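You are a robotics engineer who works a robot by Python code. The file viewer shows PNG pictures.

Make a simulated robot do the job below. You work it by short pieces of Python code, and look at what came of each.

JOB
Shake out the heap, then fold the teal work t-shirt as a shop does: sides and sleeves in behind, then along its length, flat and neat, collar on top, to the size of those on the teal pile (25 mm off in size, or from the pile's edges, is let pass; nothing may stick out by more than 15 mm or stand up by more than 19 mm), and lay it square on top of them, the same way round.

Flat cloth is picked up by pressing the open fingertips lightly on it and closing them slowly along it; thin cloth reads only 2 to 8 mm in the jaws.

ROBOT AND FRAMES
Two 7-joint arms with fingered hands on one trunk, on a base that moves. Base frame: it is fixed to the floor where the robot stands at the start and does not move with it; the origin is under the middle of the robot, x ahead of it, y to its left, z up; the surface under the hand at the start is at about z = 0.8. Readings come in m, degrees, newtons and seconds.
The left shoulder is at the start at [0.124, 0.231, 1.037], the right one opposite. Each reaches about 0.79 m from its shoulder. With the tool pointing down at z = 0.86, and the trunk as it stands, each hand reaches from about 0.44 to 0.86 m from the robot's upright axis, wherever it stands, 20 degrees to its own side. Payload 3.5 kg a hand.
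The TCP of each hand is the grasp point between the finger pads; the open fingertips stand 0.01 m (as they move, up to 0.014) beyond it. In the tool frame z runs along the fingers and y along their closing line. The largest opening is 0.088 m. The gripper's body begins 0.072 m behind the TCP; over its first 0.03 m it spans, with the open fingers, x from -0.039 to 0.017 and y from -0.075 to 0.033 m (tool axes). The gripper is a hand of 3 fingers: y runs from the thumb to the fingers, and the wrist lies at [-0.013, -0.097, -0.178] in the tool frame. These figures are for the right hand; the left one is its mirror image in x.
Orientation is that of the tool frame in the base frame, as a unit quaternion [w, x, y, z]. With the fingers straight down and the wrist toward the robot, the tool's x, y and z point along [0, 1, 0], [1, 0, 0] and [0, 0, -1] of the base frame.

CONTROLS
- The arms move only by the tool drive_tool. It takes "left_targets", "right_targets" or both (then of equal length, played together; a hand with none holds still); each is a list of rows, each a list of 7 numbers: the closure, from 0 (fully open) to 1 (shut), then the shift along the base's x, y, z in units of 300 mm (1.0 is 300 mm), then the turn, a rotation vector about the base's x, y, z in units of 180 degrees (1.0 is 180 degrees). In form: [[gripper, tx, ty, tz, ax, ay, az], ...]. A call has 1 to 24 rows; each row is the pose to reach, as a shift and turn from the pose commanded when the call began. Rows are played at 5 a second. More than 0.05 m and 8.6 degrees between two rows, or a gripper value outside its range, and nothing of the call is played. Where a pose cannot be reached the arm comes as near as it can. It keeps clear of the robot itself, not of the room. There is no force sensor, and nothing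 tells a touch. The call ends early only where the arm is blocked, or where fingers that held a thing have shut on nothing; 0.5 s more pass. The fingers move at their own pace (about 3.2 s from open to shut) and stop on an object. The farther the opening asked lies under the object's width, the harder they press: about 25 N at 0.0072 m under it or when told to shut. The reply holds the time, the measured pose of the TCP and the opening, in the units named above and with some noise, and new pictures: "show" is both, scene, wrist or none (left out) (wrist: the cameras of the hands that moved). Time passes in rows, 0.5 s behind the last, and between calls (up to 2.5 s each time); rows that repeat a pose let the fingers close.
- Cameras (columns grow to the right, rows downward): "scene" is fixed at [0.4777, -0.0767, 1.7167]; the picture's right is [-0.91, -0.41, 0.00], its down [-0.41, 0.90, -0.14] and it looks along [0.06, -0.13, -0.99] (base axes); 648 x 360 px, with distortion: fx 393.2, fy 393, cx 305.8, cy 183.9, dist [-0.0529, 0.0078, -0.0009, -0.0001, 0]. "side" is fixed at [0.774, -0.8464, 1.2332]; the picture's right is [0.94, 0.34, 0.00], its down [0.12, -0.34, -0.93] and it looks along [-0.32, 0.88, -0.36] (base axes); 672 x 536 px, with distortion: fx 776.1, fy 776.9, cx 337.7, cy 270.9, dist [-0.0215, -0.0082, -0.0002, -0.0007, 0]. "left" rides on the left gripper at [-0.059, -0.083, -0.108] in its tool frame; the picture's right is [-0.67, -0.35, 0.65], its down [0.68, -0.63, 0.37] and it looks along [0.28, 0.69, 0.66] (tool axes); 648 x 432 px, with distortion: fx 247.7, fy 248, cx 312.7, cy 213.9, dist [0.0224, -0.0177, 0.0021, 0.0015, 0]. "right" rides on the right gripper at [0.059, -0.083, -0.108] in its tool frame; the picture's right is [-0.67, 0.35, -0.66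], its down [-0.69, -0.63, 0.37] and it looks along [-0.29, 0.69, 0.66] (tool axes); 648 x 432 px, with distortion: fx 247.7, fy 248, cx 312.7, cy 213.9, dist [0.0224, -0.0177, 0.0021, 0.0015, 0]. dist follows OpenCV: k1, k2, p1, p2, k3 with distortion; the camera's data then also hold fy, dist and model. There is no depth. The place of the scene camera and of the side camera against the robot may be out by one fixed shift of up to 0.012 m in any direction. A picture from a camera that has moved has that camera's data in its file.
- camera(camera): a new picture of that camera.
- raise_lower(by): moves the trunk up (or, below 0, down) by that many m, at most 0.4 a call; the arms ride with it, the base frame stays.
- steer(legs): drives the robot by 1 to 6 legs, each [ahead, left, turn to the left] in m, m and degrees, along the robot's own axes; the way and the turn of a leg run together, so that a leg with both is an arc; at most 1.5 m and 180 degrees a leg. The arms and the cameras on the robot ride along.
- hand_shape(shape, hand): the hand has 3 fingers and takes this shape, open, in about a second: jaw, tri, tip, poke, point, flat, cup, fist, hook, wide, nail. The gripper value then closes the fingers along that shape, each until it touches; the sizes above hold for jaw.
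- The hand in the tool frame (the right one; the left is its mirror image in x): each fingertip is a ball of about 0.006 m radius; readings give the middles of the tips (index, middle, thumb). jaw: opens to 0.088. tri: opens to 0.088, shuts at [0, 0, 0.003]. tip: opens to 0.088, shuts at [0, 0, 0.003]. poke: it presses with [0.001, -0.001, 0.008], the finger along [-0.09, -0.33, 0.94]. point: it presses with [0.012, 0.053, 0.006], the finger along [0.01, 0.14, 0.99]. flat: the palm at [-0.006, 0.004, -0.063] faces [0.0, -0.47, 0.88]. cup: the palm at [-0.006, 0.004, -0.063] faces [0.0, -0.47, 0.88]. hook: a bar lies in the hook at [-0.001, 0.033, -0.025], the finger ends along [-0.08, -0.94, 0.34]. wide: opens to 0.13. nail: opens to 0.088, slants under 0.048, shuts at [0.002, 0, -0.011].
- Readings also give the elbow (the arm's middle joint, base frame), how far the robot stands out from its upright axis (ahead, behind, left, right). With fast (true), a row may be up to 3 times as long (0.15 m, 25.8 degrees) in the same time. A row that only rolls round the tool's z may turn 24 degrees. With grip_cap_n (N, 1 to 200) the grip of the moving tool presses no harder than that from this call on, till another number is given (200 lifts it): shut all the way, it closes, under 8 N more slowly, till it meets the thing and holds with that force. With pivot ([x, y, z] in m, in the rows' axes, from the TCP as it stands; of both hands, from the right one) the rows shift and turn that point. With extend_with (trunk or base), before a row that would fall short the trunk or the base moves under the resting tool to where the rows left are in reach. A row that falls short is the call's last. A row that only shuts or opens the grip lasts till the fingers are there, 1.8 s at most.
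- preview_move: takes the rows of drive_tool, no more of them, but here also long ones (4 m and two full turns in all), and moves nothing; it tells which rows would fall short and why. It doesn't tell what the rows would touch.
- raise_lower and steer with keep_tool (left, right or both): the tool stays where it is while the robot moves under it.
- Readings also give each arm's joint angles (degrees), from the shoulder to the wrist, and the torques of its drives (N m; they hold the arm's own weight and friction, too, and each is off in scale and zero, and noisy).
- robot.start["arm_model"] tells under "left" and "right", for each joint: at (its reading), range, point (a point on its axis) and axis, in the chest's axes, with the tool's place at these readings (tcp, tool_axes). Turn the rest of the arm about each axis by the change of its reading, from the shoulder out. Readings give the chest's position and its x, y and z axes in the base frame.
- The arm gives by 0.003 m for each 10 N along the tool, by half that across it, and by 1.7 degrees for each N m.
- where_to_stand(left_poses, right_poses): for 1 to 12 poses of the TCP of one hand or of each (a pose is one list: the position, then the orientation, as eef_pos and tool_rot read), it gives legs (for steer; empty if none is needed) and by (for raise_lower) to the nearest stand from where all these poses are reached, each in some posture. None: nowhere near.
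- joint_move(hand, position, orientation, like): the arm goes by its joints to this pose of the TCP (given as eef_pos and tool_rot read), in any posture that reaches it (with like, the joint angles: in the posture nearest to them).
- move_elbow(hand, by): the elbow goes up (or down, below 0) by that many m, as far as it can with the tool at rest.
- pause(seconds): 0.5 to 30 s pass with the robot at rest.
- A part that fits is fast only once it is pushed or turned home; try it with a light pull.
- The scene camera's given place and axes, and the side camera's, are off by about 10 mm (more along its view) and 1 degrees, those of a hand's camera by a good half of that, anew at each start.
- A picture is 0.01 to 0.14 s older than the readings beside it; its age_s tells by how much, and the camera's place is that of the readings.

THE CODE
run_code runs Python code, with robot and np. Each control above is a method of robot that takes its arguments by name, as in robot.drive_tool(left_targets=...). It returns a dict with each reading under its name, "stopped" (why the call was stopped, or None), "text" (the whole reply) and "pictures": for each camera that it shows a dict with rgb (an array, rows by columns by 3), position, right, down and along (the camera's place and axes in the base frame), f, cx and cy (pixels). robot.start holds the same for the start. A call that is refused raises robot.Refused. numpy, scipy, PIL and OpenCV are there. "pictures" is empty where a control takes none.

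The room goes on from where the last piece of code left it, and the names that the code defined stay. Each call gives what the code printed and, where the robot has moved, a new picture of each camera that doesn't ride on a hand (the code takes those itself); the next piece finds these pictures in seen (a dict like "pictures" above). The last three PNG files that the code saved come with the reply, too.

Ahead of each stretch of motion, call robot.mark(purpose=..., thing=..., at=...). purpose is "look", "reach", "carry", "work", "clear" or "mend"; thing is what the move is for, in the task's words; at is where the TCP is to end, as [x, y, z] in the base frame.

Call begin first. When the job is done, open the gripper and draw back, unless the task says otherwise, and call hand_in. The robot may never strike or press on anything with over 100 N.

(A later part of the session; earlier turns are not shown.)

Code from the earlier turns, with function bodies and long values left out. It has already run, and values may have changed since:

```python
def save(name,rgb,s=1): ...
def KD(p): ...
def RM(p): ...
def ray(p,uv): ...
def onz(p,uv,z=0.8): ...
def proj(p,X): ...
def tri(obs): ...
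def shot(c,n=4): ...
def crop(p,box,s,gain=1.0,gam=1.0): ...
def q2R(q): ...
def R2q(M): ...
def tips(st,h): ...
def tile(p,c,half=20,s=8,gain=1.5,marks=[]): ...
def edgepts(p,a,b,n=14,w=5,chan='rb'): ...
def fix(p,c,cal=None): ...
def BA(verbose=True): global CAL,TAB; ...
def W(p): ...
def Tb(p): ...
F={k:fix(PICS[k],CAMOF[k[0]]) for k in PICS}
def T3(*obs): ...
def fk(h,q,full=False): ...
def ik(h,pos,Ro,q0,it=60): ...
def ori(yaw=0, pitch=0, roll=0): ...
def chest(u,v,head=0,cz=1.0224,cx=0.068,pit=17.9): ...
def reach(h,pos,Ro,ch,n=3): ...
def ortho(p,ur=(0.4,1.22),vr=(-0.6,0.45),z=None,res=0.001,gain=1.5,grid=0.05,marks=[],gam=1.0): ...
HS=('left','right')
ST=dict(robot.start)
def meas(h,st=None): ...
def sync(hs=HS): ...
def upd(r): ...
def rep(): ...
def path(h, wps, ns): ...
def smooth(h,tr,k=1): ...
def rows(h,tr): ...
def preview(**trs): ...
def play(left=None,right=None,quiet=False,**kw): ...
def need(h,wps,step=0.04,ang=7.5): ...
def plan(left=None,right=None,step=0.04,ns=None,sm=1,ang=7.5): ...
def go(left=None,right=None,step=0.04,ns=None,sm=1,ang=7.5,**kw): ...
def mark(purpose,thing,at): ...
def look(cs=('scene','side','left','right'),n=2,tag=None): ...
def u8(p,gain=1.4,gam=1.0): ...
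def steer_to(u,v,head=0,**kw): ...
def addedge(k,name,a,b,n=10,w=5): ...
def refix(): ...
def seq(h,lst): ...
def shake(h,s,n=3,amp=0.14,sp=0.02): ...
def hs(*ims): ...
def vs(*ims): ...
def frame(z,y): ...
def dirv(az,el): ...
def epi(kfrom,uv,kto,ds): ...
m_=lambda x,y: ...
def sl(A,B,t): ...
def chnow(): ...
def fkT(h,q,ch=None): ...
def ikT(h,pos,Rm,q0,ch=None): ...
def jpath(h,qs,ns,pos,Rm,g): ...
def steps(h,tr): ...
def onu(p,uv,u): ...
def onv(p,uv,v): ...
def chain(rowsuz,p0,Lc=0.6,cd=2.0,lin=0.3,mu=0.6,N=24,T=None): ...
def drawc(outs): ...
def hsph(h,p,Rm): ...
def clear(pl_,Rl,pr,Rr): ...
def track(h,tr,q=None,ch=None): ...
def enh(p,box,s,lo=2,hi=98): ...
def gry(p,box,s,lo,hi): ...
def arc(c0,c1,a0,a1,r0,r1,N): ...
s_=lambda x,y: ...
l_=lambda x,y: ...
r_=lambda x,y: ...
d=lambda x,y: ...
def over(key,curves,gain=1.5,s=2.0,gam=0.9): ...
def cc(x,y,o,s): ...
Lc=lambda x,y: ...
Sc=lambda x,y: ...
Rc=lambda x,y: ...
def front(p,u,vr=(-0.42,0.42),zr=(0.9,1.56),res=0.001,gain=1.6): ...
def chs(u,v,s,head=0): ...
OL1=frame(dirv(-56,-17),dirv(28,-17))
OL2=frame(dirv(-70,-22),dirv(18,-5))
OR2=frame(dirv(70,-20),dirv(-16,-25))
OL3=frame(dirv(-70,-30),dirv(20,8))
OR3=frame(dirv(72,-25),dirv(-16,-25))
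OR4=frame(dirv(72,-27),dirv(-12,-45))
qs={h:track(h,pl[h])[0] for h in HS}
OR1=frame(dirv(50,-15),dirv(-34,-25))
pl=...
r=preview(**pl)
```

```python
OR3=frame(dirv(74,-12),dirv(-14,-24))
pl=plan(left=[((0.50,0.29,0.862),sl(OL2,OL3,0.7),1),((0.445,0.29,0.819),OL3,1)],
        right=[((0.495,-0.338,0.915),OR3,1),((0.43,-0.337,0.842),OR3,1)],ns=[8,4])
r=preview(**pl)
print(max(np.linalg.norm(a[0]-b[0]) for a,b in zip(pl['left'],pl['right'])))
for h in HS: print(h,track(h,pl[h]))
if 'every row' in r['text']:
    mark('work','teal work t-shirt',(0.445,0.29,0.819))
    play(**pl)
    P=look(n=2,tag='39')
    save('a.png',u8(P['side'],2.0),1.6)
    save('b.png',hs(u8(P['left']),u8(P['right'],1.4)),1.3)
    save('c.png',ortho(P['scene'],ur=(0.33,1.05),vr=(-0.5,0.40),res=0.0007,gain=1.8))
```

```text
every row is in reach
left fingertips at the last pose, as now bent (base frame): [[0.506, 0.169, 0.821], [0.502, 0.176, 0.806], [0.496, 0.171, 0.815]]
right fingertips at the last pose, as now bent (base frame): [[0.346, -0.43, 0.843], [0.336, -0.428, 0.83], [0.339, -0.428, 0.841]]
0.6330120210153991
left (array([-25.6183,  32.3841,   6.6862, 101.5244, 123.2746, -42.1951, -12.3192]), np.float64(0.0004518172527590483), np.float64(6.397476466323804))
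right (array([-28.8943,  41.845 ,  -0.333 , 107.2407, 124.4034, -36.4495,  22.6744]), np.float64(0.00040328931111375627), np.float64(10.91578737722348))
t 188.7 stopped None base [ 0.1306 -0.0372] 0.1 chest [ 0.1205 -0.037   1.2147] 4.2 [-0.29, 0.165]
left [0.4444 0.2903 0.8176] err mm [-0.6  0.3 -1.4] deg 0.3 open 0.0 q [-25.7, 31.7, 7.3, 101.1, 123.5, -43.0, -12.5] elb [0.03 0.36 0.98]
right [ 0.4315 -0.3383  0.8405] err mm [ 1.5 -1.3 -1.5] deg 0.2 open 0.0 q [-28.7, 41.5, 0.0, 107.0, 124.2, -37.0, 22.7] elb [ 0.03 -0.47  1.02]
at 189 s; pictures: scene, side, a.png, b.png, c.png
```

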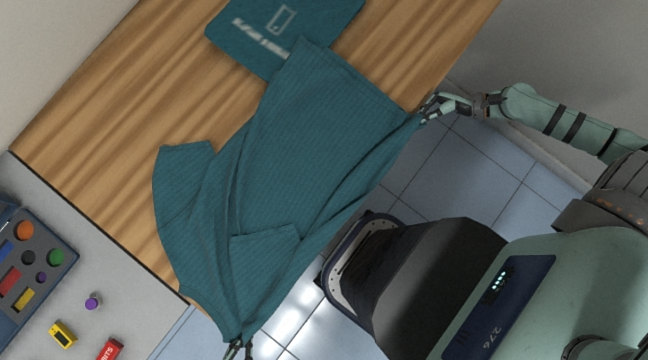

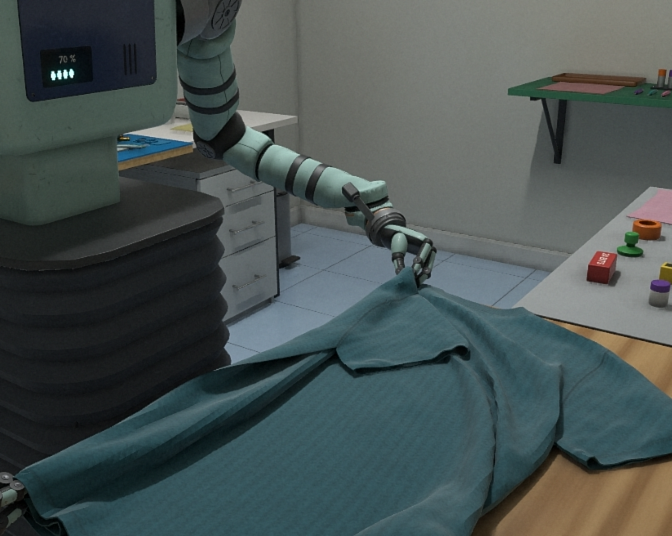

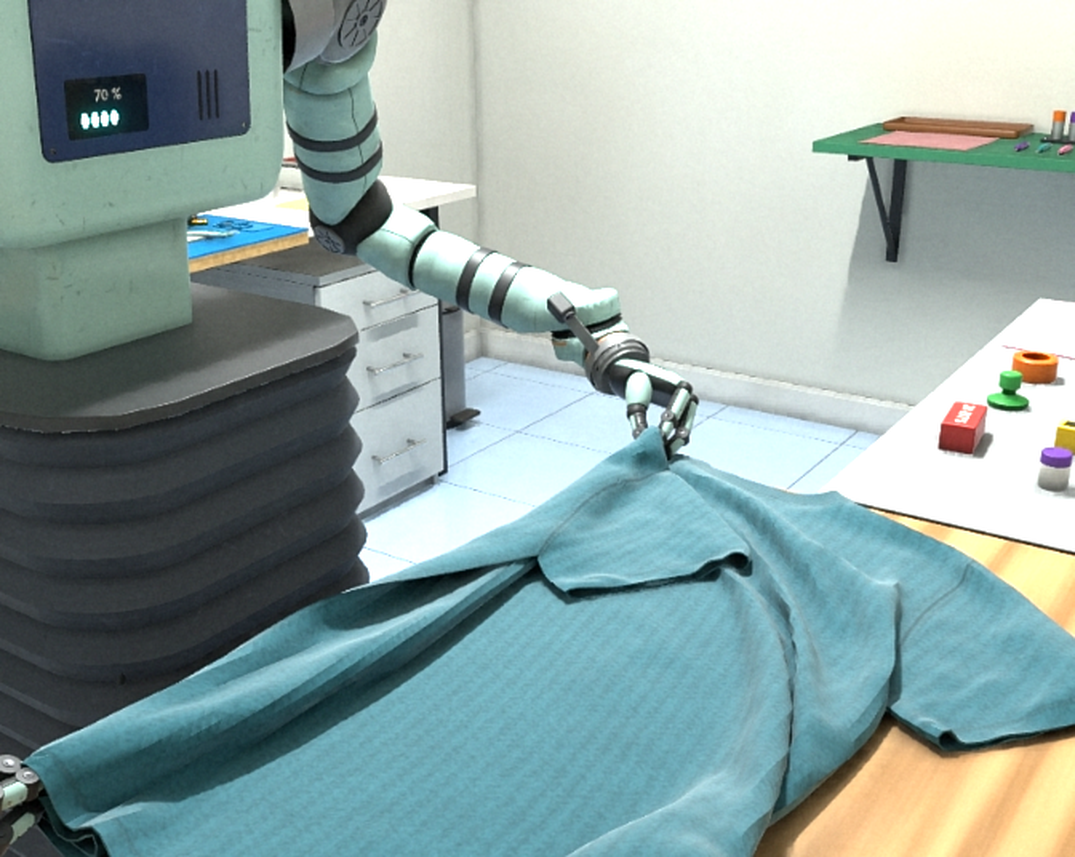

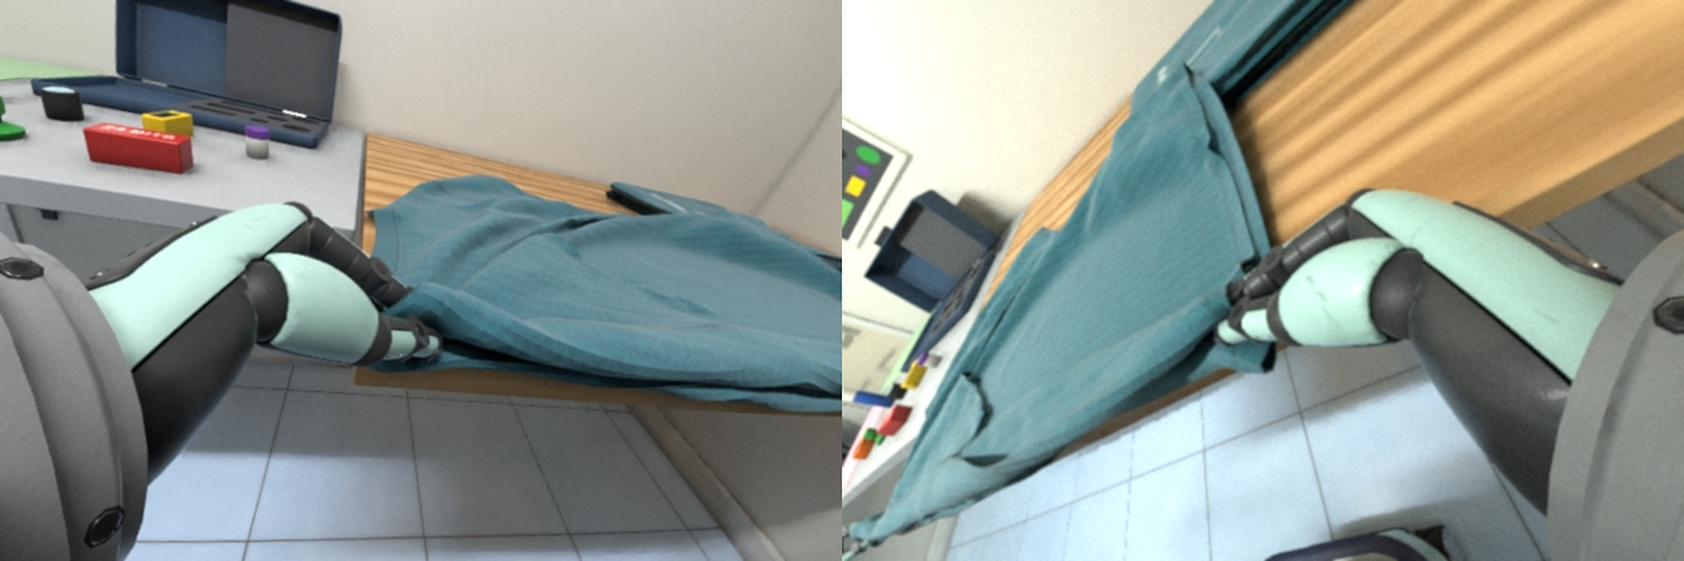

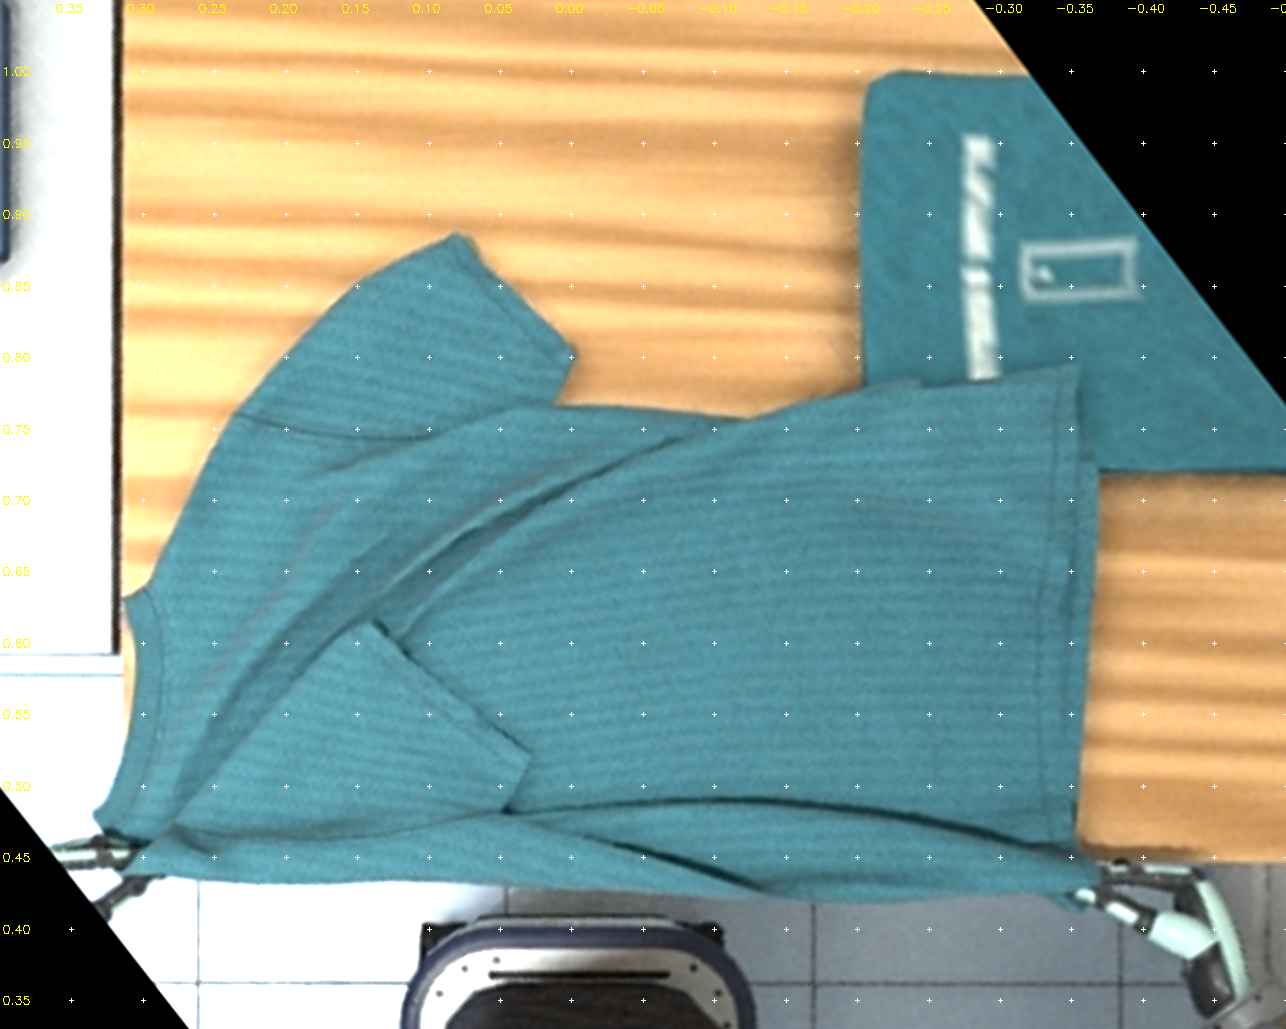

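```python
P=look(n=4,tag='39')
save('a.png',hs(crop(F['D39'],(0,440,110,536),7,3.0,0.8),crop(F['S39'],(385,75,465,145),9,2.2,0.8)))
save('b.png',crop(F['R39'],(230,160,400,320),6,2.0,0.8))
save('c.png',crop(F['L39'],(250,150,648,340),3.6,1.8,0.8))
```

```text
at 189 s; pictures: a.png, b.png, c.png
```

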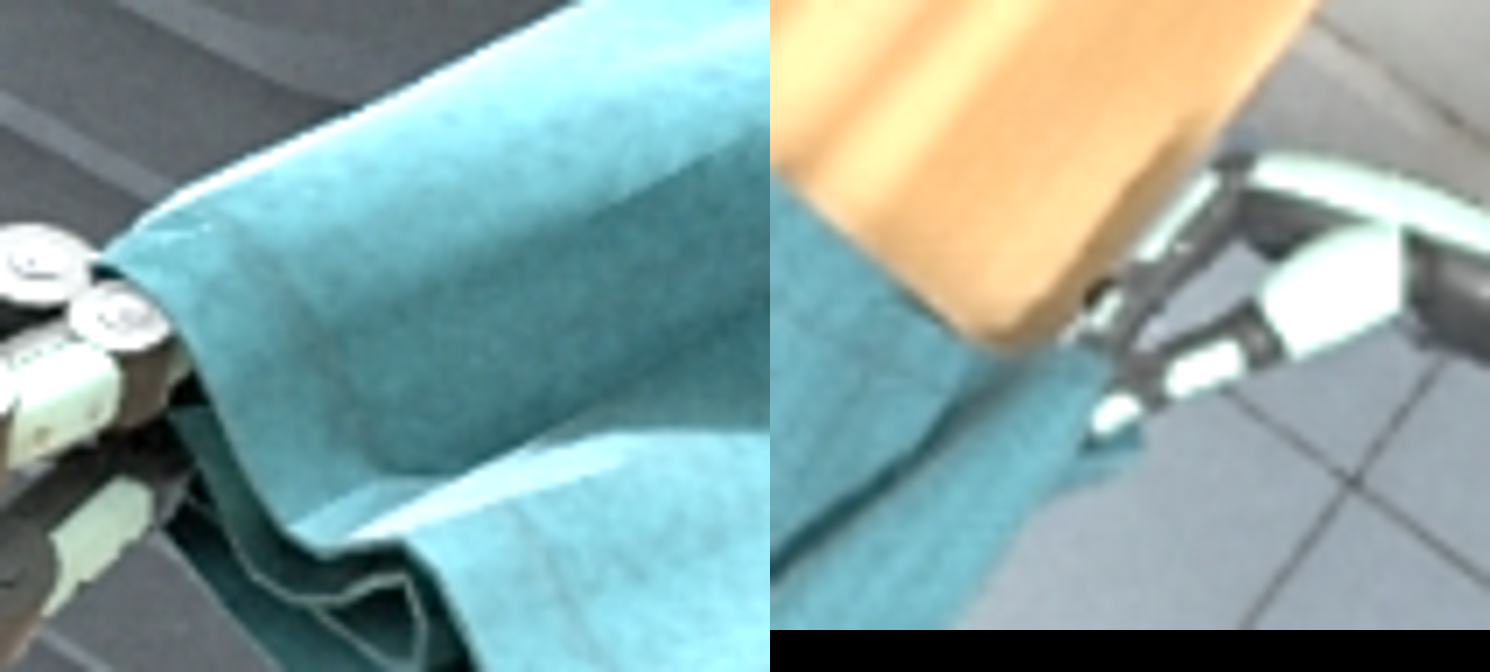

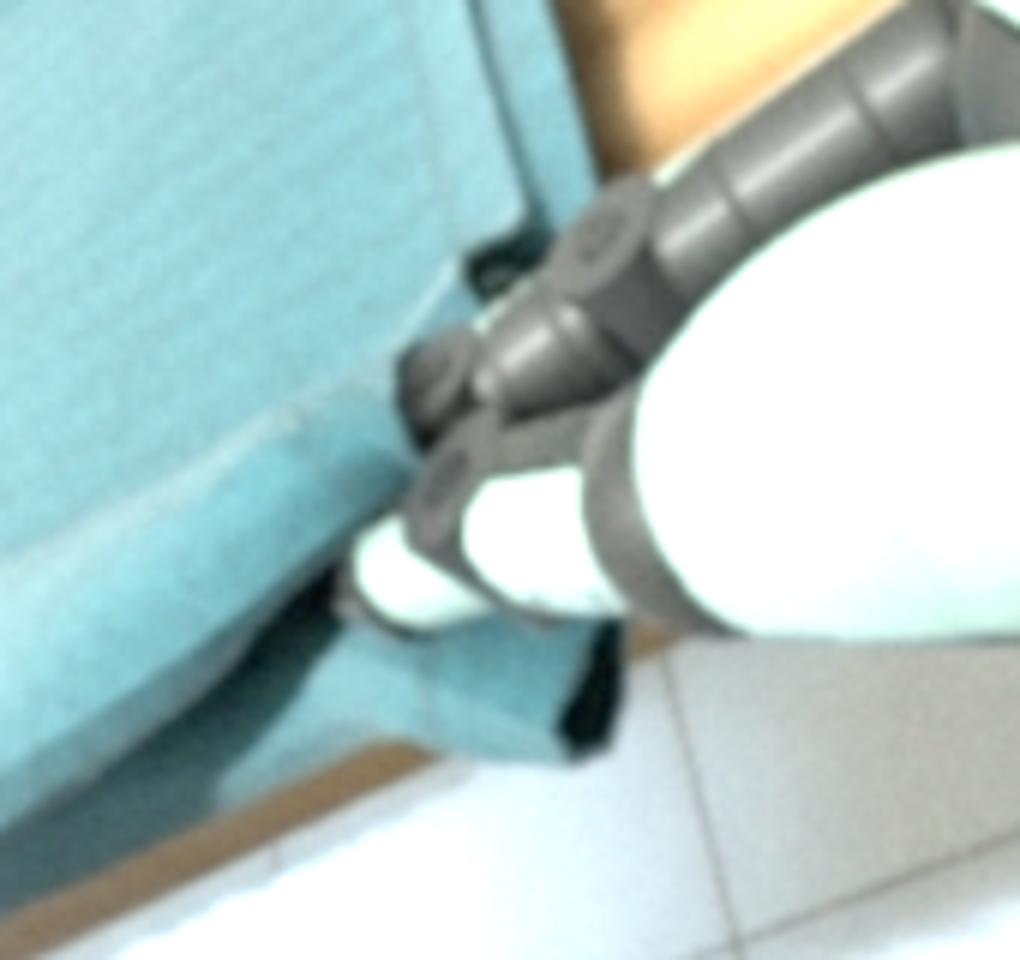

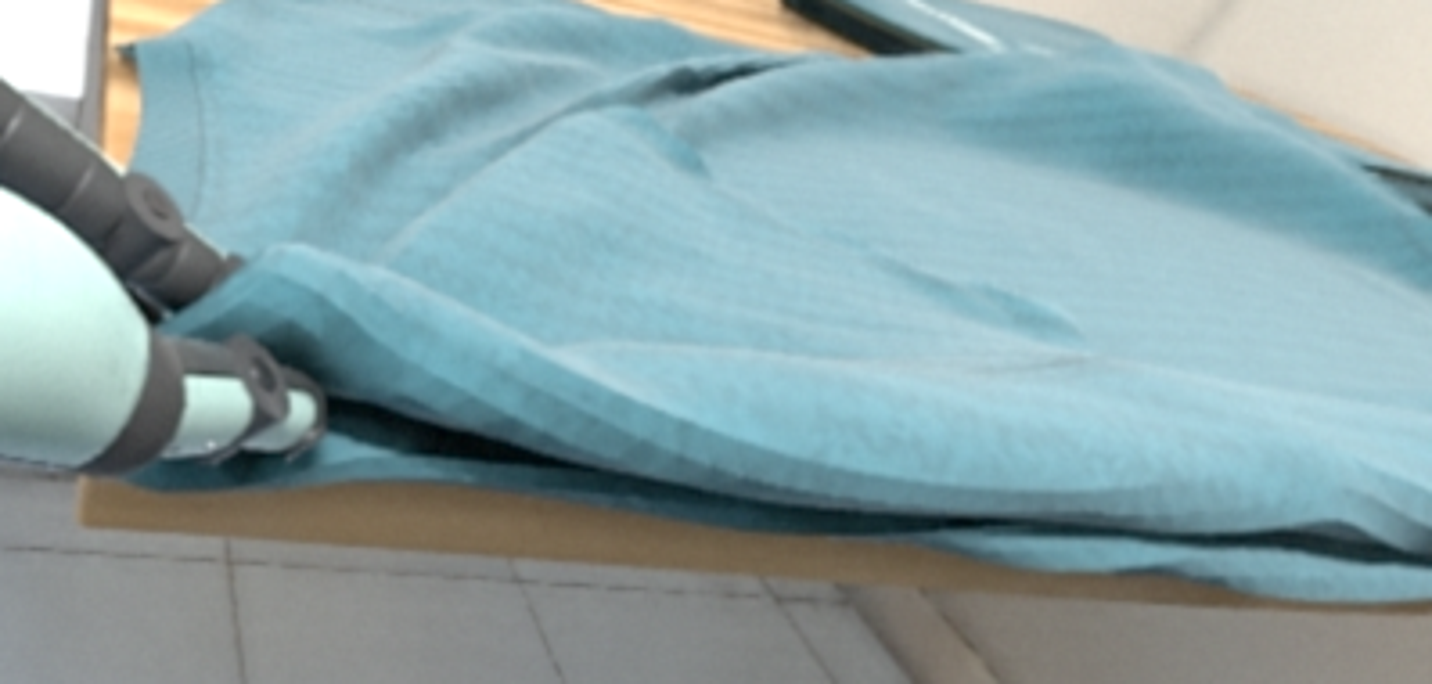

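```python
OR4=frame(dirv(76,-8),dirv(-13,-28))
pl=plan(right=[((0.436,-0.329,0.842),OR4,1),(None,None,0.74),((0.440,-0.322,0.848),None,None),((0.455,-0.322,0.876),None,None)],ns=[1,1,2,3],sm=0)
r=preview(**pl)
if 'every row' in r['text']:
    mark('mend','teal work t-shirt',(0.455,-0.322,0.876))
    play(**pl)
    P=look(cs=('scene','side','right'),n=2,tag='40')
    save('a.png',hs(crop(F['D40'],(0,380,200,536),4.5,3.0,0.8),crop(F['S40'],(375,60,475,160),7,2.2,0.8)))
    save('b.png',crop(F['R40'],(150,120,450,400),3.6,1.8,0.8))
```

```text
every row is in reach
right fingertips at the last pose, as now bent (base frame): [[0.374, -0.422, 0.877], [0.364, -0.419, 0.865], [0.368, -0.42, 0.875]]
t 191.5 stopped None base [ 0.1306 -0.0372] 0.1 chest [ 0.1205 -0.0371  1.2147] 4.2 [-0.29, 0.165]
left [0.4445 0.2903 0.8177] err mm [-0.5  0.3 -1.3] deg 0.3 open 0.0 q [-25.7, 31.7, 7.3, 101.1, 123.5, -43.0, -12.5] elb [0.03 0.36 0.98]
right [ 0.4563 -0.3234  0.8743] err mm [ 1.3 -1.4 -1.7] deg 0.3 open 0.0246 q [-24.7, 48.8, -3.5, 110.5, 123.8, -33.7, 34.5] elb [ 0.06 -0.5   1.03]
at 192 s; pictures: scene, side, a.png, b.png
```

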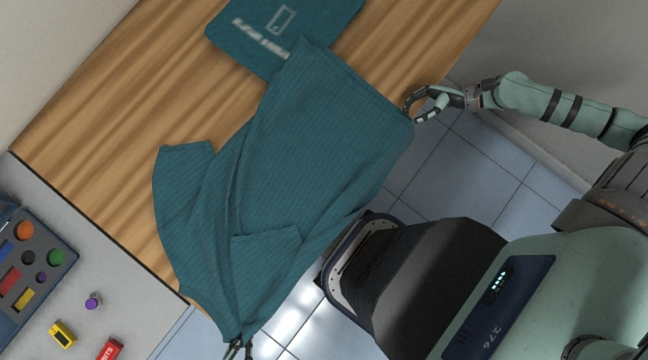

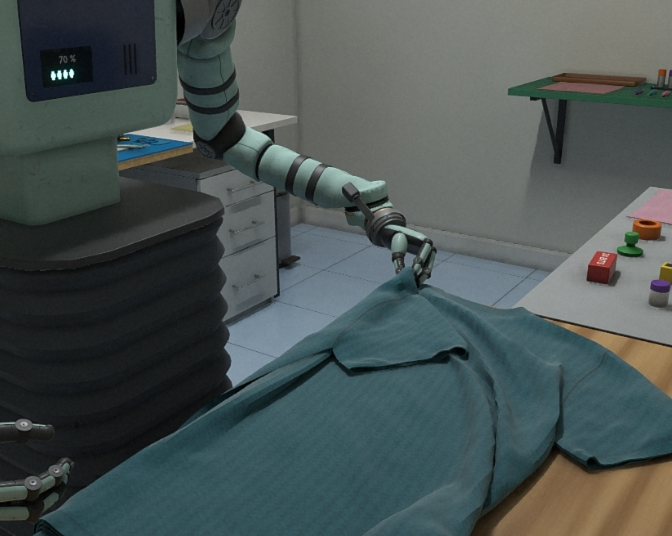

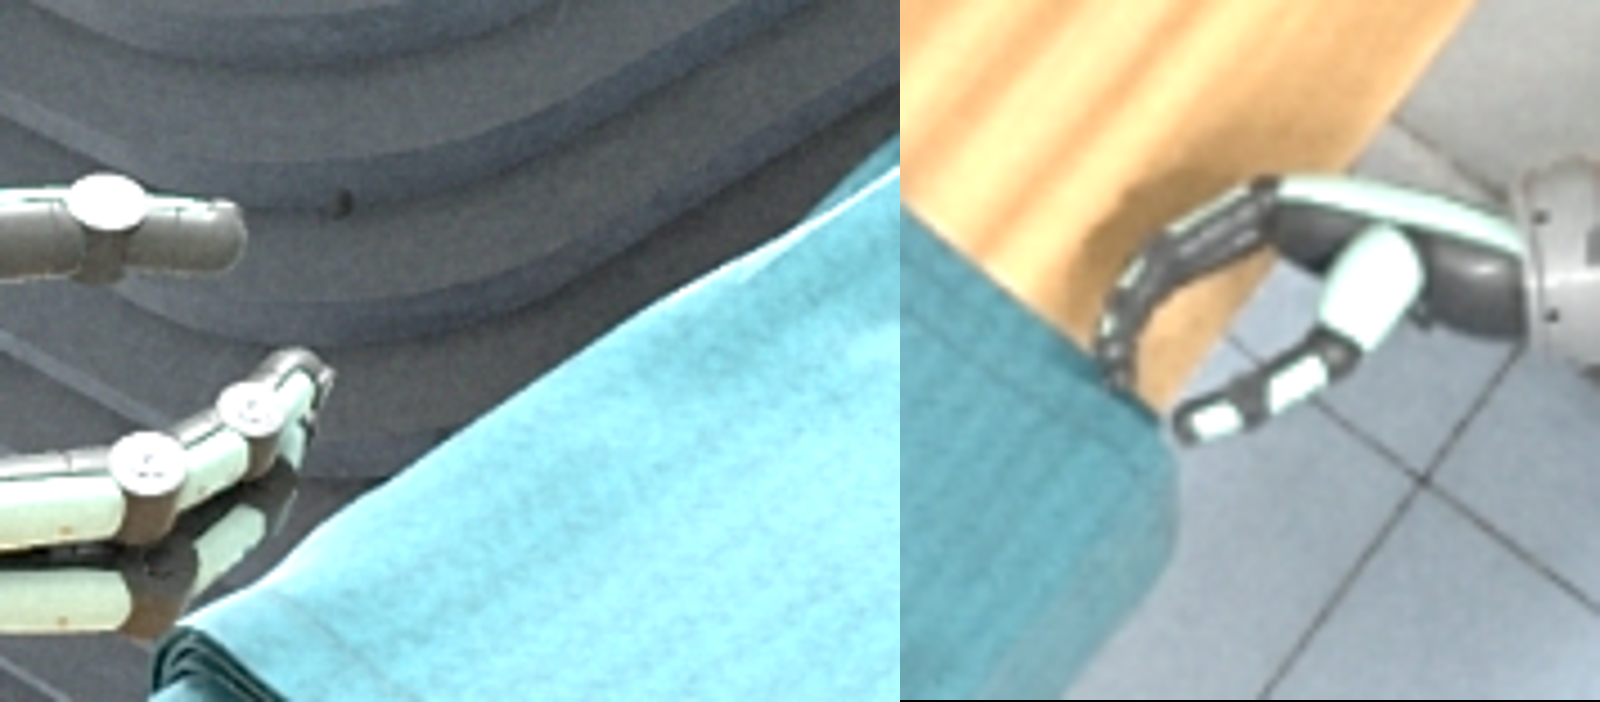

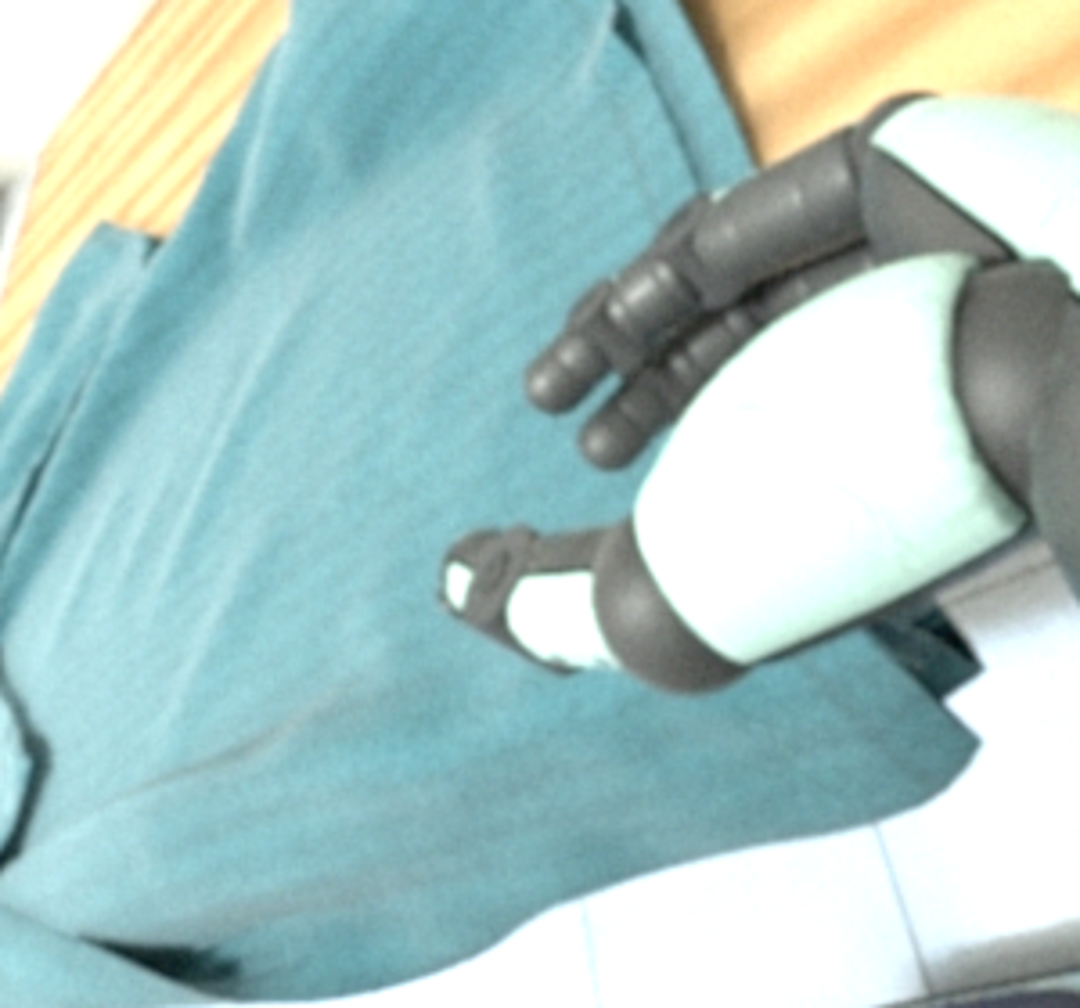

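```python
P=look(n=4,tag='40')
save('a.png',ortho(P['scene'],ur=(0.33,0.95),vr=(-0.5,0.40),res=0.0007,gain=1.8))
save('b.png',u8(P['right'],1.5,0.85),2.2)
save('c.png',vs(crop(F['L40'],(250,150,648,340),3.4,1.8,0.8),crop(F['D40'],(0,300,450,536),3,2.6,0.8)))
```

```text
at 192 s; pictures: a.png, b.png, c.png
```

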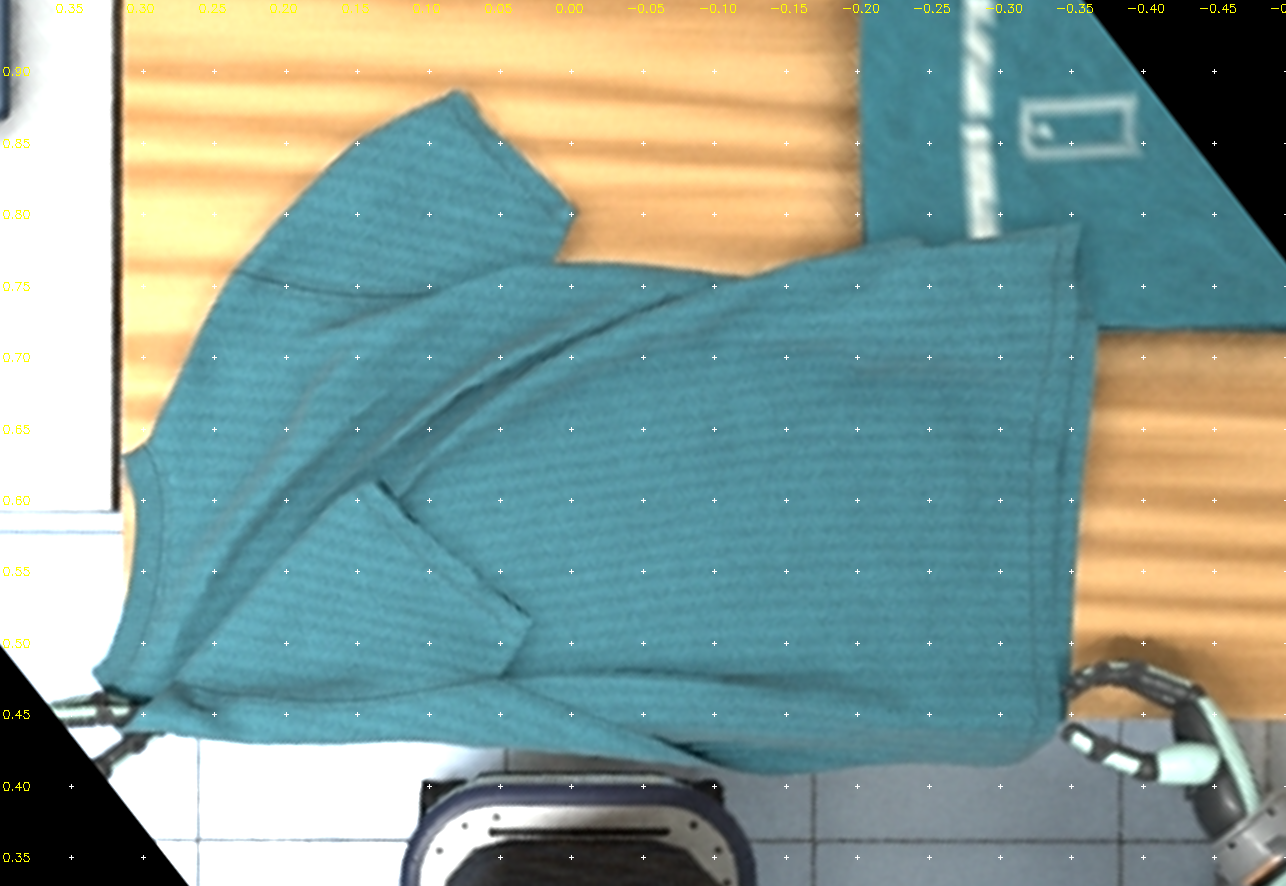

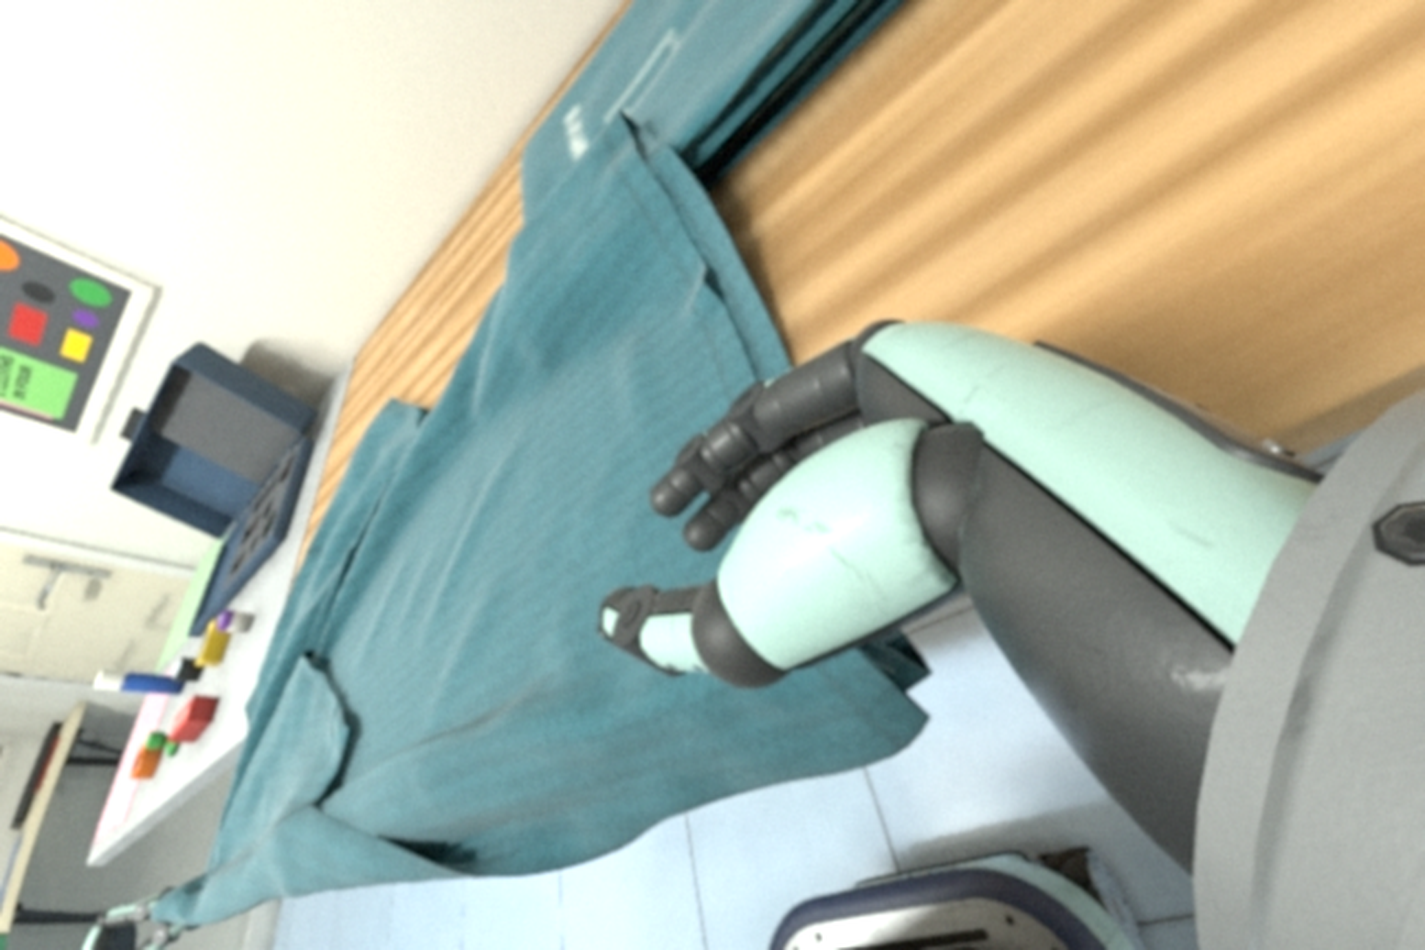

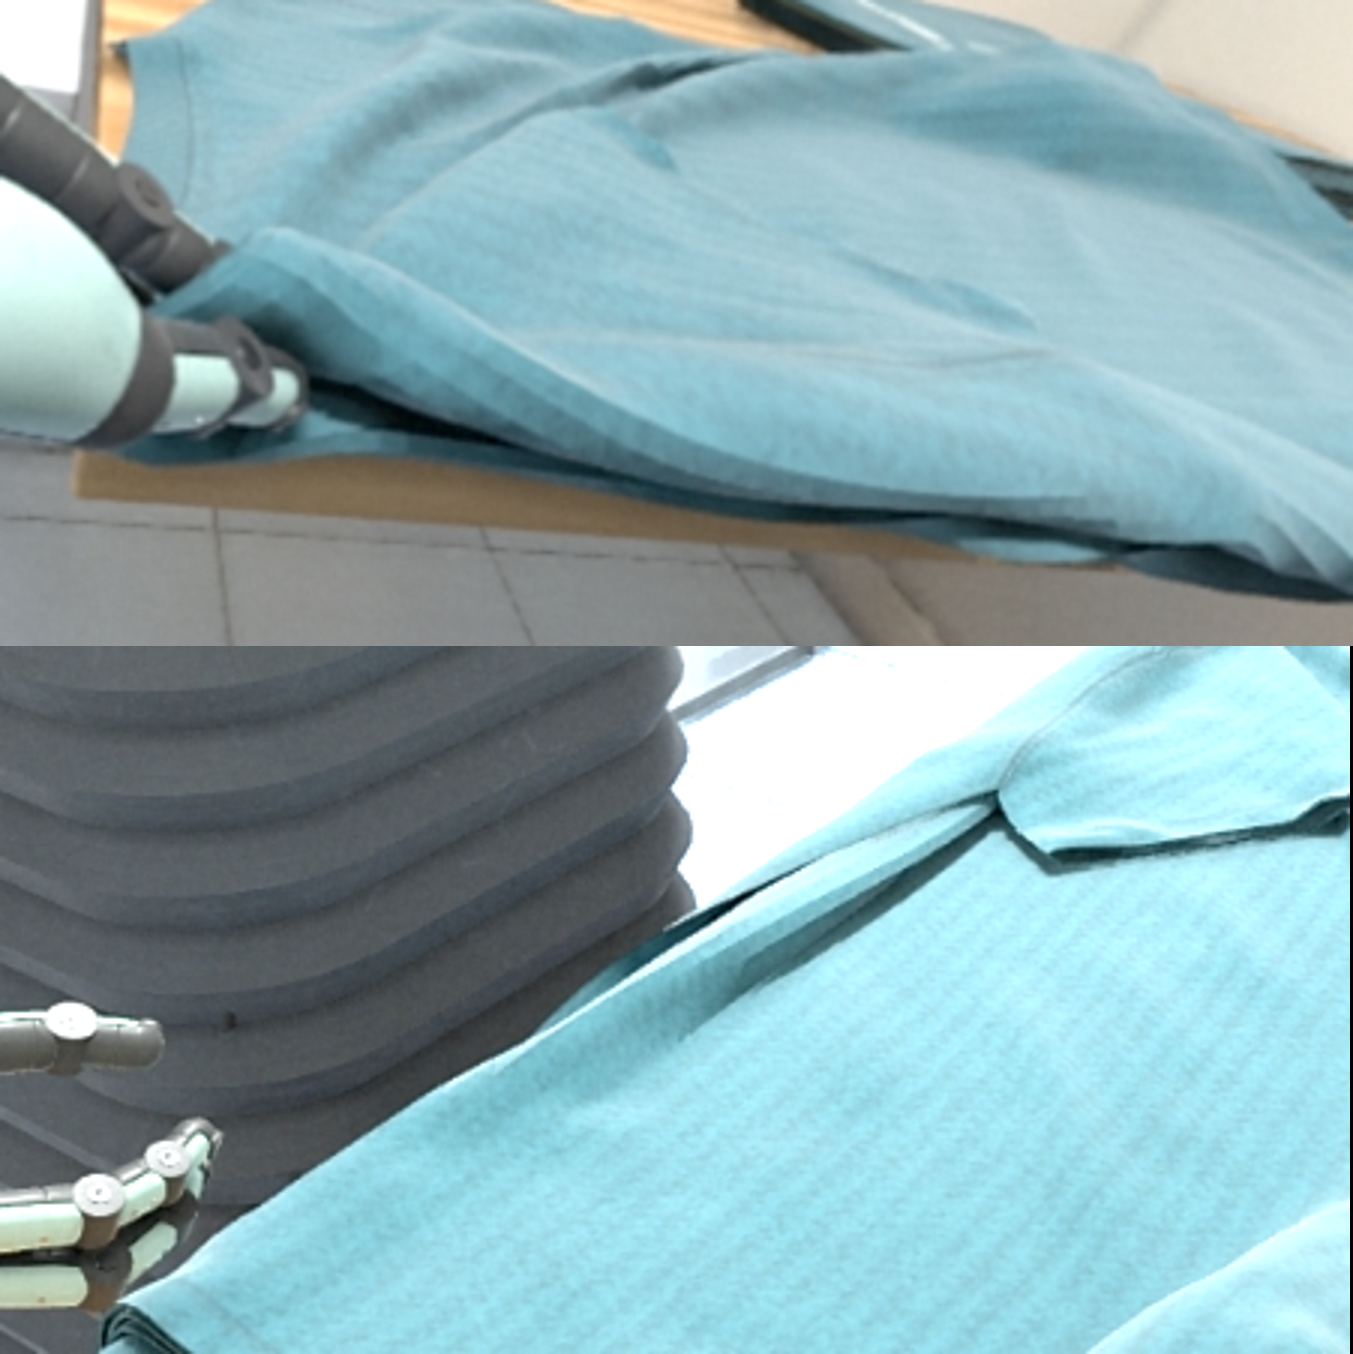

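```python
print('Rcam',Tb(F['R40']['position']))
for nm,uv in (('outer',(421.6,325.6)),('inner',(422.5,305.3)),('mid',(411,315)),('outer2',(409,342)),('outer3',(394,349))):
    d=Tb(ray(F['R40'],[uv]))[0];o=Tb(F['R40']['position'])
    print(nm,[ (o+d*(z-o[2])/d[2]).round(3).tolist() for z in (0.78,0.76,0.74,0.72)])
# table edge drawn in the right camera
vv=np.linspace(-0.5,0.0,26)
cur=[np.c_[np.full(26,0.4475),vv,np.full(26,z)] for z in (0.797,0.767)]
a=over('R40',cur,1.6,3.0,0.8);save('a.png',a[600:1296,700:1700])
save('b.png',hs(crop(F['S40'],(385,100,435,160),12,2.6,0.8),crop(F['D40'],(15,500,85,536),12,3.2,0.8)))
save('c.png',crop(F['R40'],(370,270,440,350),12,2.6,0.7))
```

```text
Rcam [ 0.3905 -0.4021  0.9676]
outer [[0.419, -0.34, 0.78], [0.422, -0.334, 0.76], [0.425, -0.327, 0.74], [0.428, -0.321, 0.72]]
inner [[0.431, -0.347, 0.78], [0.435, -0.341, 0.76], [0.439, -0.335, 0.74], [0.443, -0.329, 0.72]]
mid [[0.427, -0.336, 0.78], [0.431, -0.329, 0.76], [0.435, -0.322, 0.74], [0.439, -0.315, 0.72]]
outer2 [[0.412, -0.328, 0.78], [0.414, -0.32, 0.76], [0.417, -0.312, 0.74], [0.419, -0.304, 0.72]]
outer3 [[0.411, -0.316, 0.78], [0.413, -0.306, 0.76], [0.415, -0.297, 0.74], [0.417, -0.288, 0.72]]
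at 192 s; pictures: a.png, b.png, c.png
```

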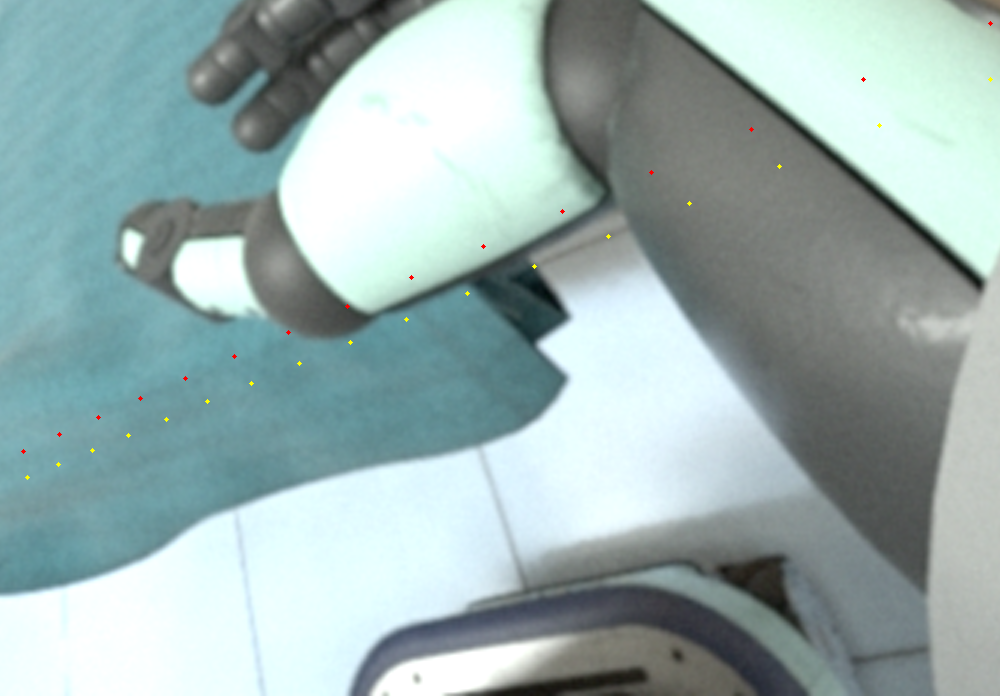

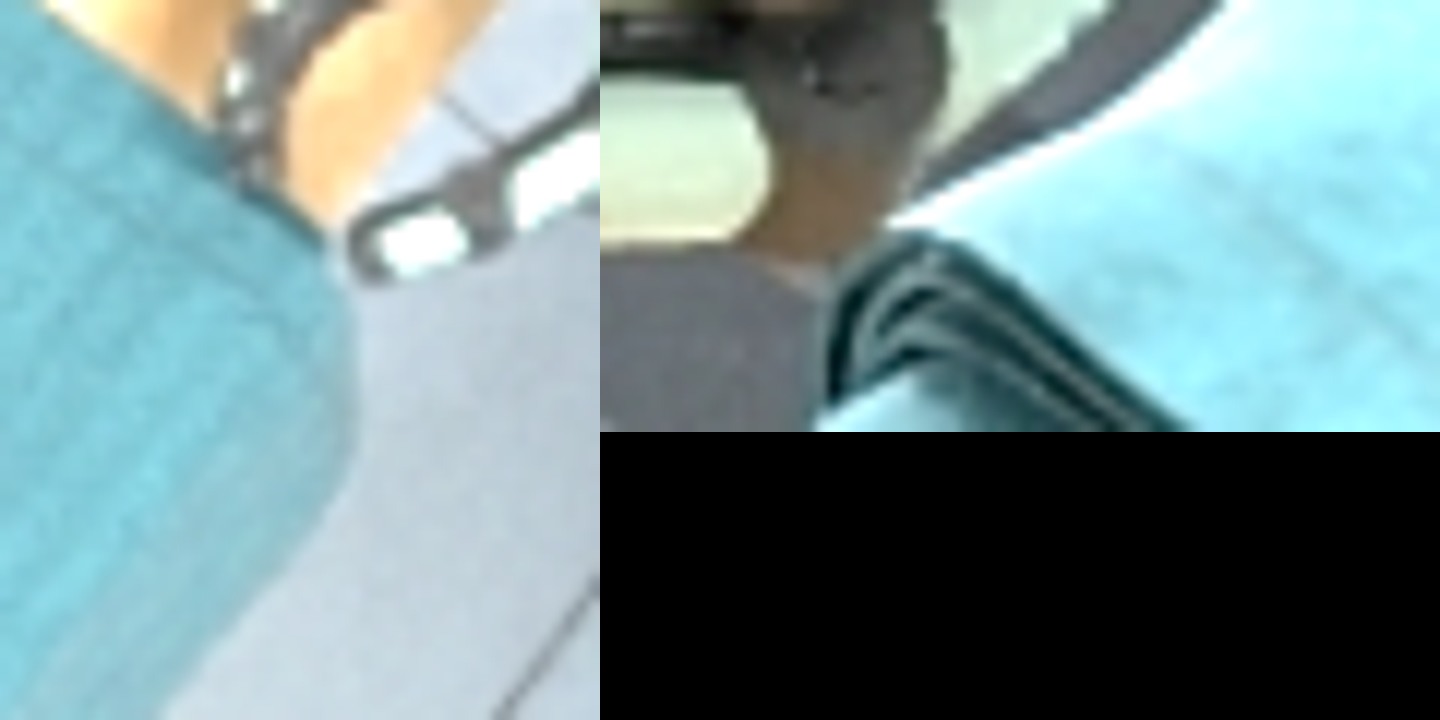

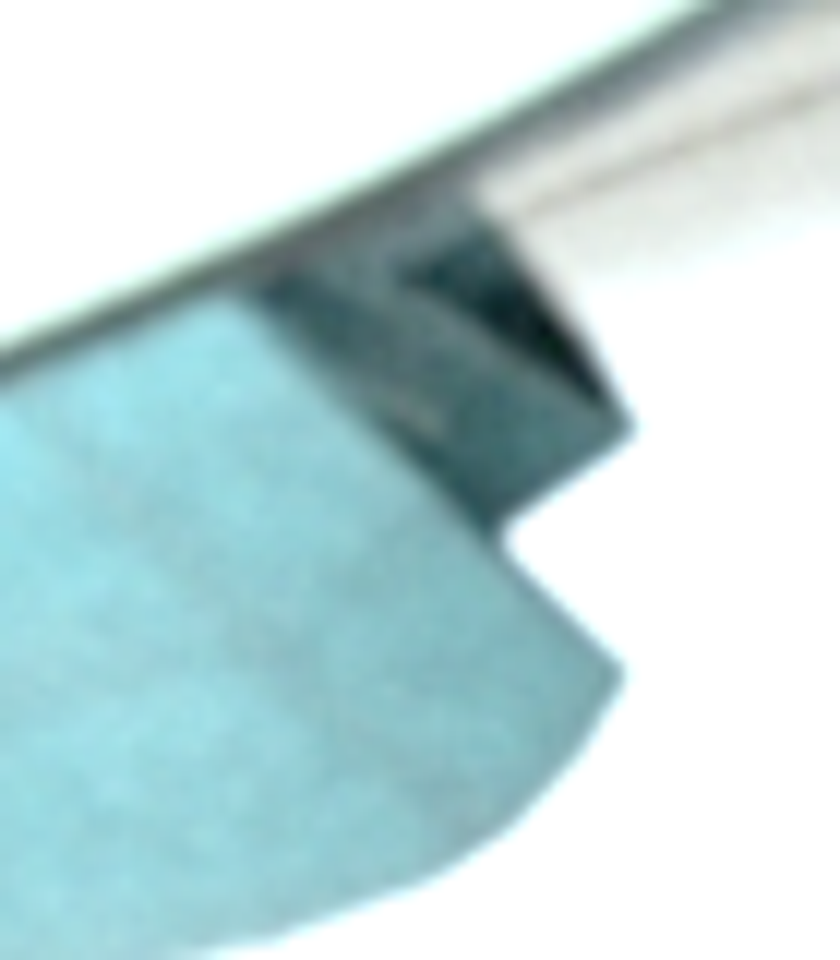

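```python
def tipsT(h):
    return Tb(np.array(tips(ST,h)))
OR5=frame(dirv(56,-12),dirv(-33,-12))
def tcp_for(h,tip,Rm,op,which='mid2'):
    sx=1 if h=='right' else -1
    o={'index':[0.005*sx,0.006+op/2,0.003],'middle':[-0.009*sx,0.006+op/2,0.003],'mid2':[-0.002*sx,0.006+op/2,0.003],'thumb':[0,-0.007-op/2,0.002]}[which]
    return np.array(tip,float)-Rm@np.array(o)
p=tcp_for('right',(0.424,-0.368,0.765),OR5,0.03,'index');print(p)
pl=plan(right=[((0.405,-0.352,0.85),sl(OR4,OR5,0.6),0.66),(p,OR5,0.66)],ns=[3,4])
r=preview(**pl);print(track('right',pl['right']))
if 'every row' in r['text']:
    mark('reach','teal work t-shirt',p)
    play(**pl)
    P=look(cs=('scene','right'),n=3,tag='41')
    print(tipsT('right'))
    save('a.png',u8(P['right'],1.6,0.8),2.0)
    save('b.png',crop(F['R41'],(200,130,420,330),5,2.0,0.75))
```

```text
[ 0.4044 -0.3585  0.7649]
every row is in reach
right fingertips at the last pose, as now bent (base frame): [[0.323, -0.458, 0.764], [0.319, -0.458, 0.75], [0.298, -0.43, 0.766]]
(array([-29.8715,  13.6505,  11.8708,  92.2409, 131.0194, -44.4404,  -8.1404]), np.float64(4.29107688152099e-05), np.float64(7.216915377977568))
t 194.0 stopped None base [ 0.1306 -0.0372] 0.1 chest [ 0.1201 -0.0367  1.2147] 4.2 [-0.29, 0.165]
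left [0.4442 0.2905 0.8177] err mm [-0.8  0.5 -1.3] deg 0.2 open 0.0 q [-25.7, 31.7, 7.3, 101.1, 123.5, -43.0, -12.5] elb [0.03 0.36 0.98]
right [ 0.4055 -0.3596  0.7634] err mm [ 1.1 -1.1 -1.5] deg 0.1 open 0.0301 q [-29.9, 13.4, 12.3, 92.1, 131.1, -45.1, -8.1] elb [ 0.01 -0.35  0.96]
[[ 0.4252 -0.3692  0.764 ]
 [ 0.4216 -0.37    0.7502]
 [ 0.3885 -0.3451  0.7669]]
at 194 s; pictures: scene, side, a.png, b.png
```

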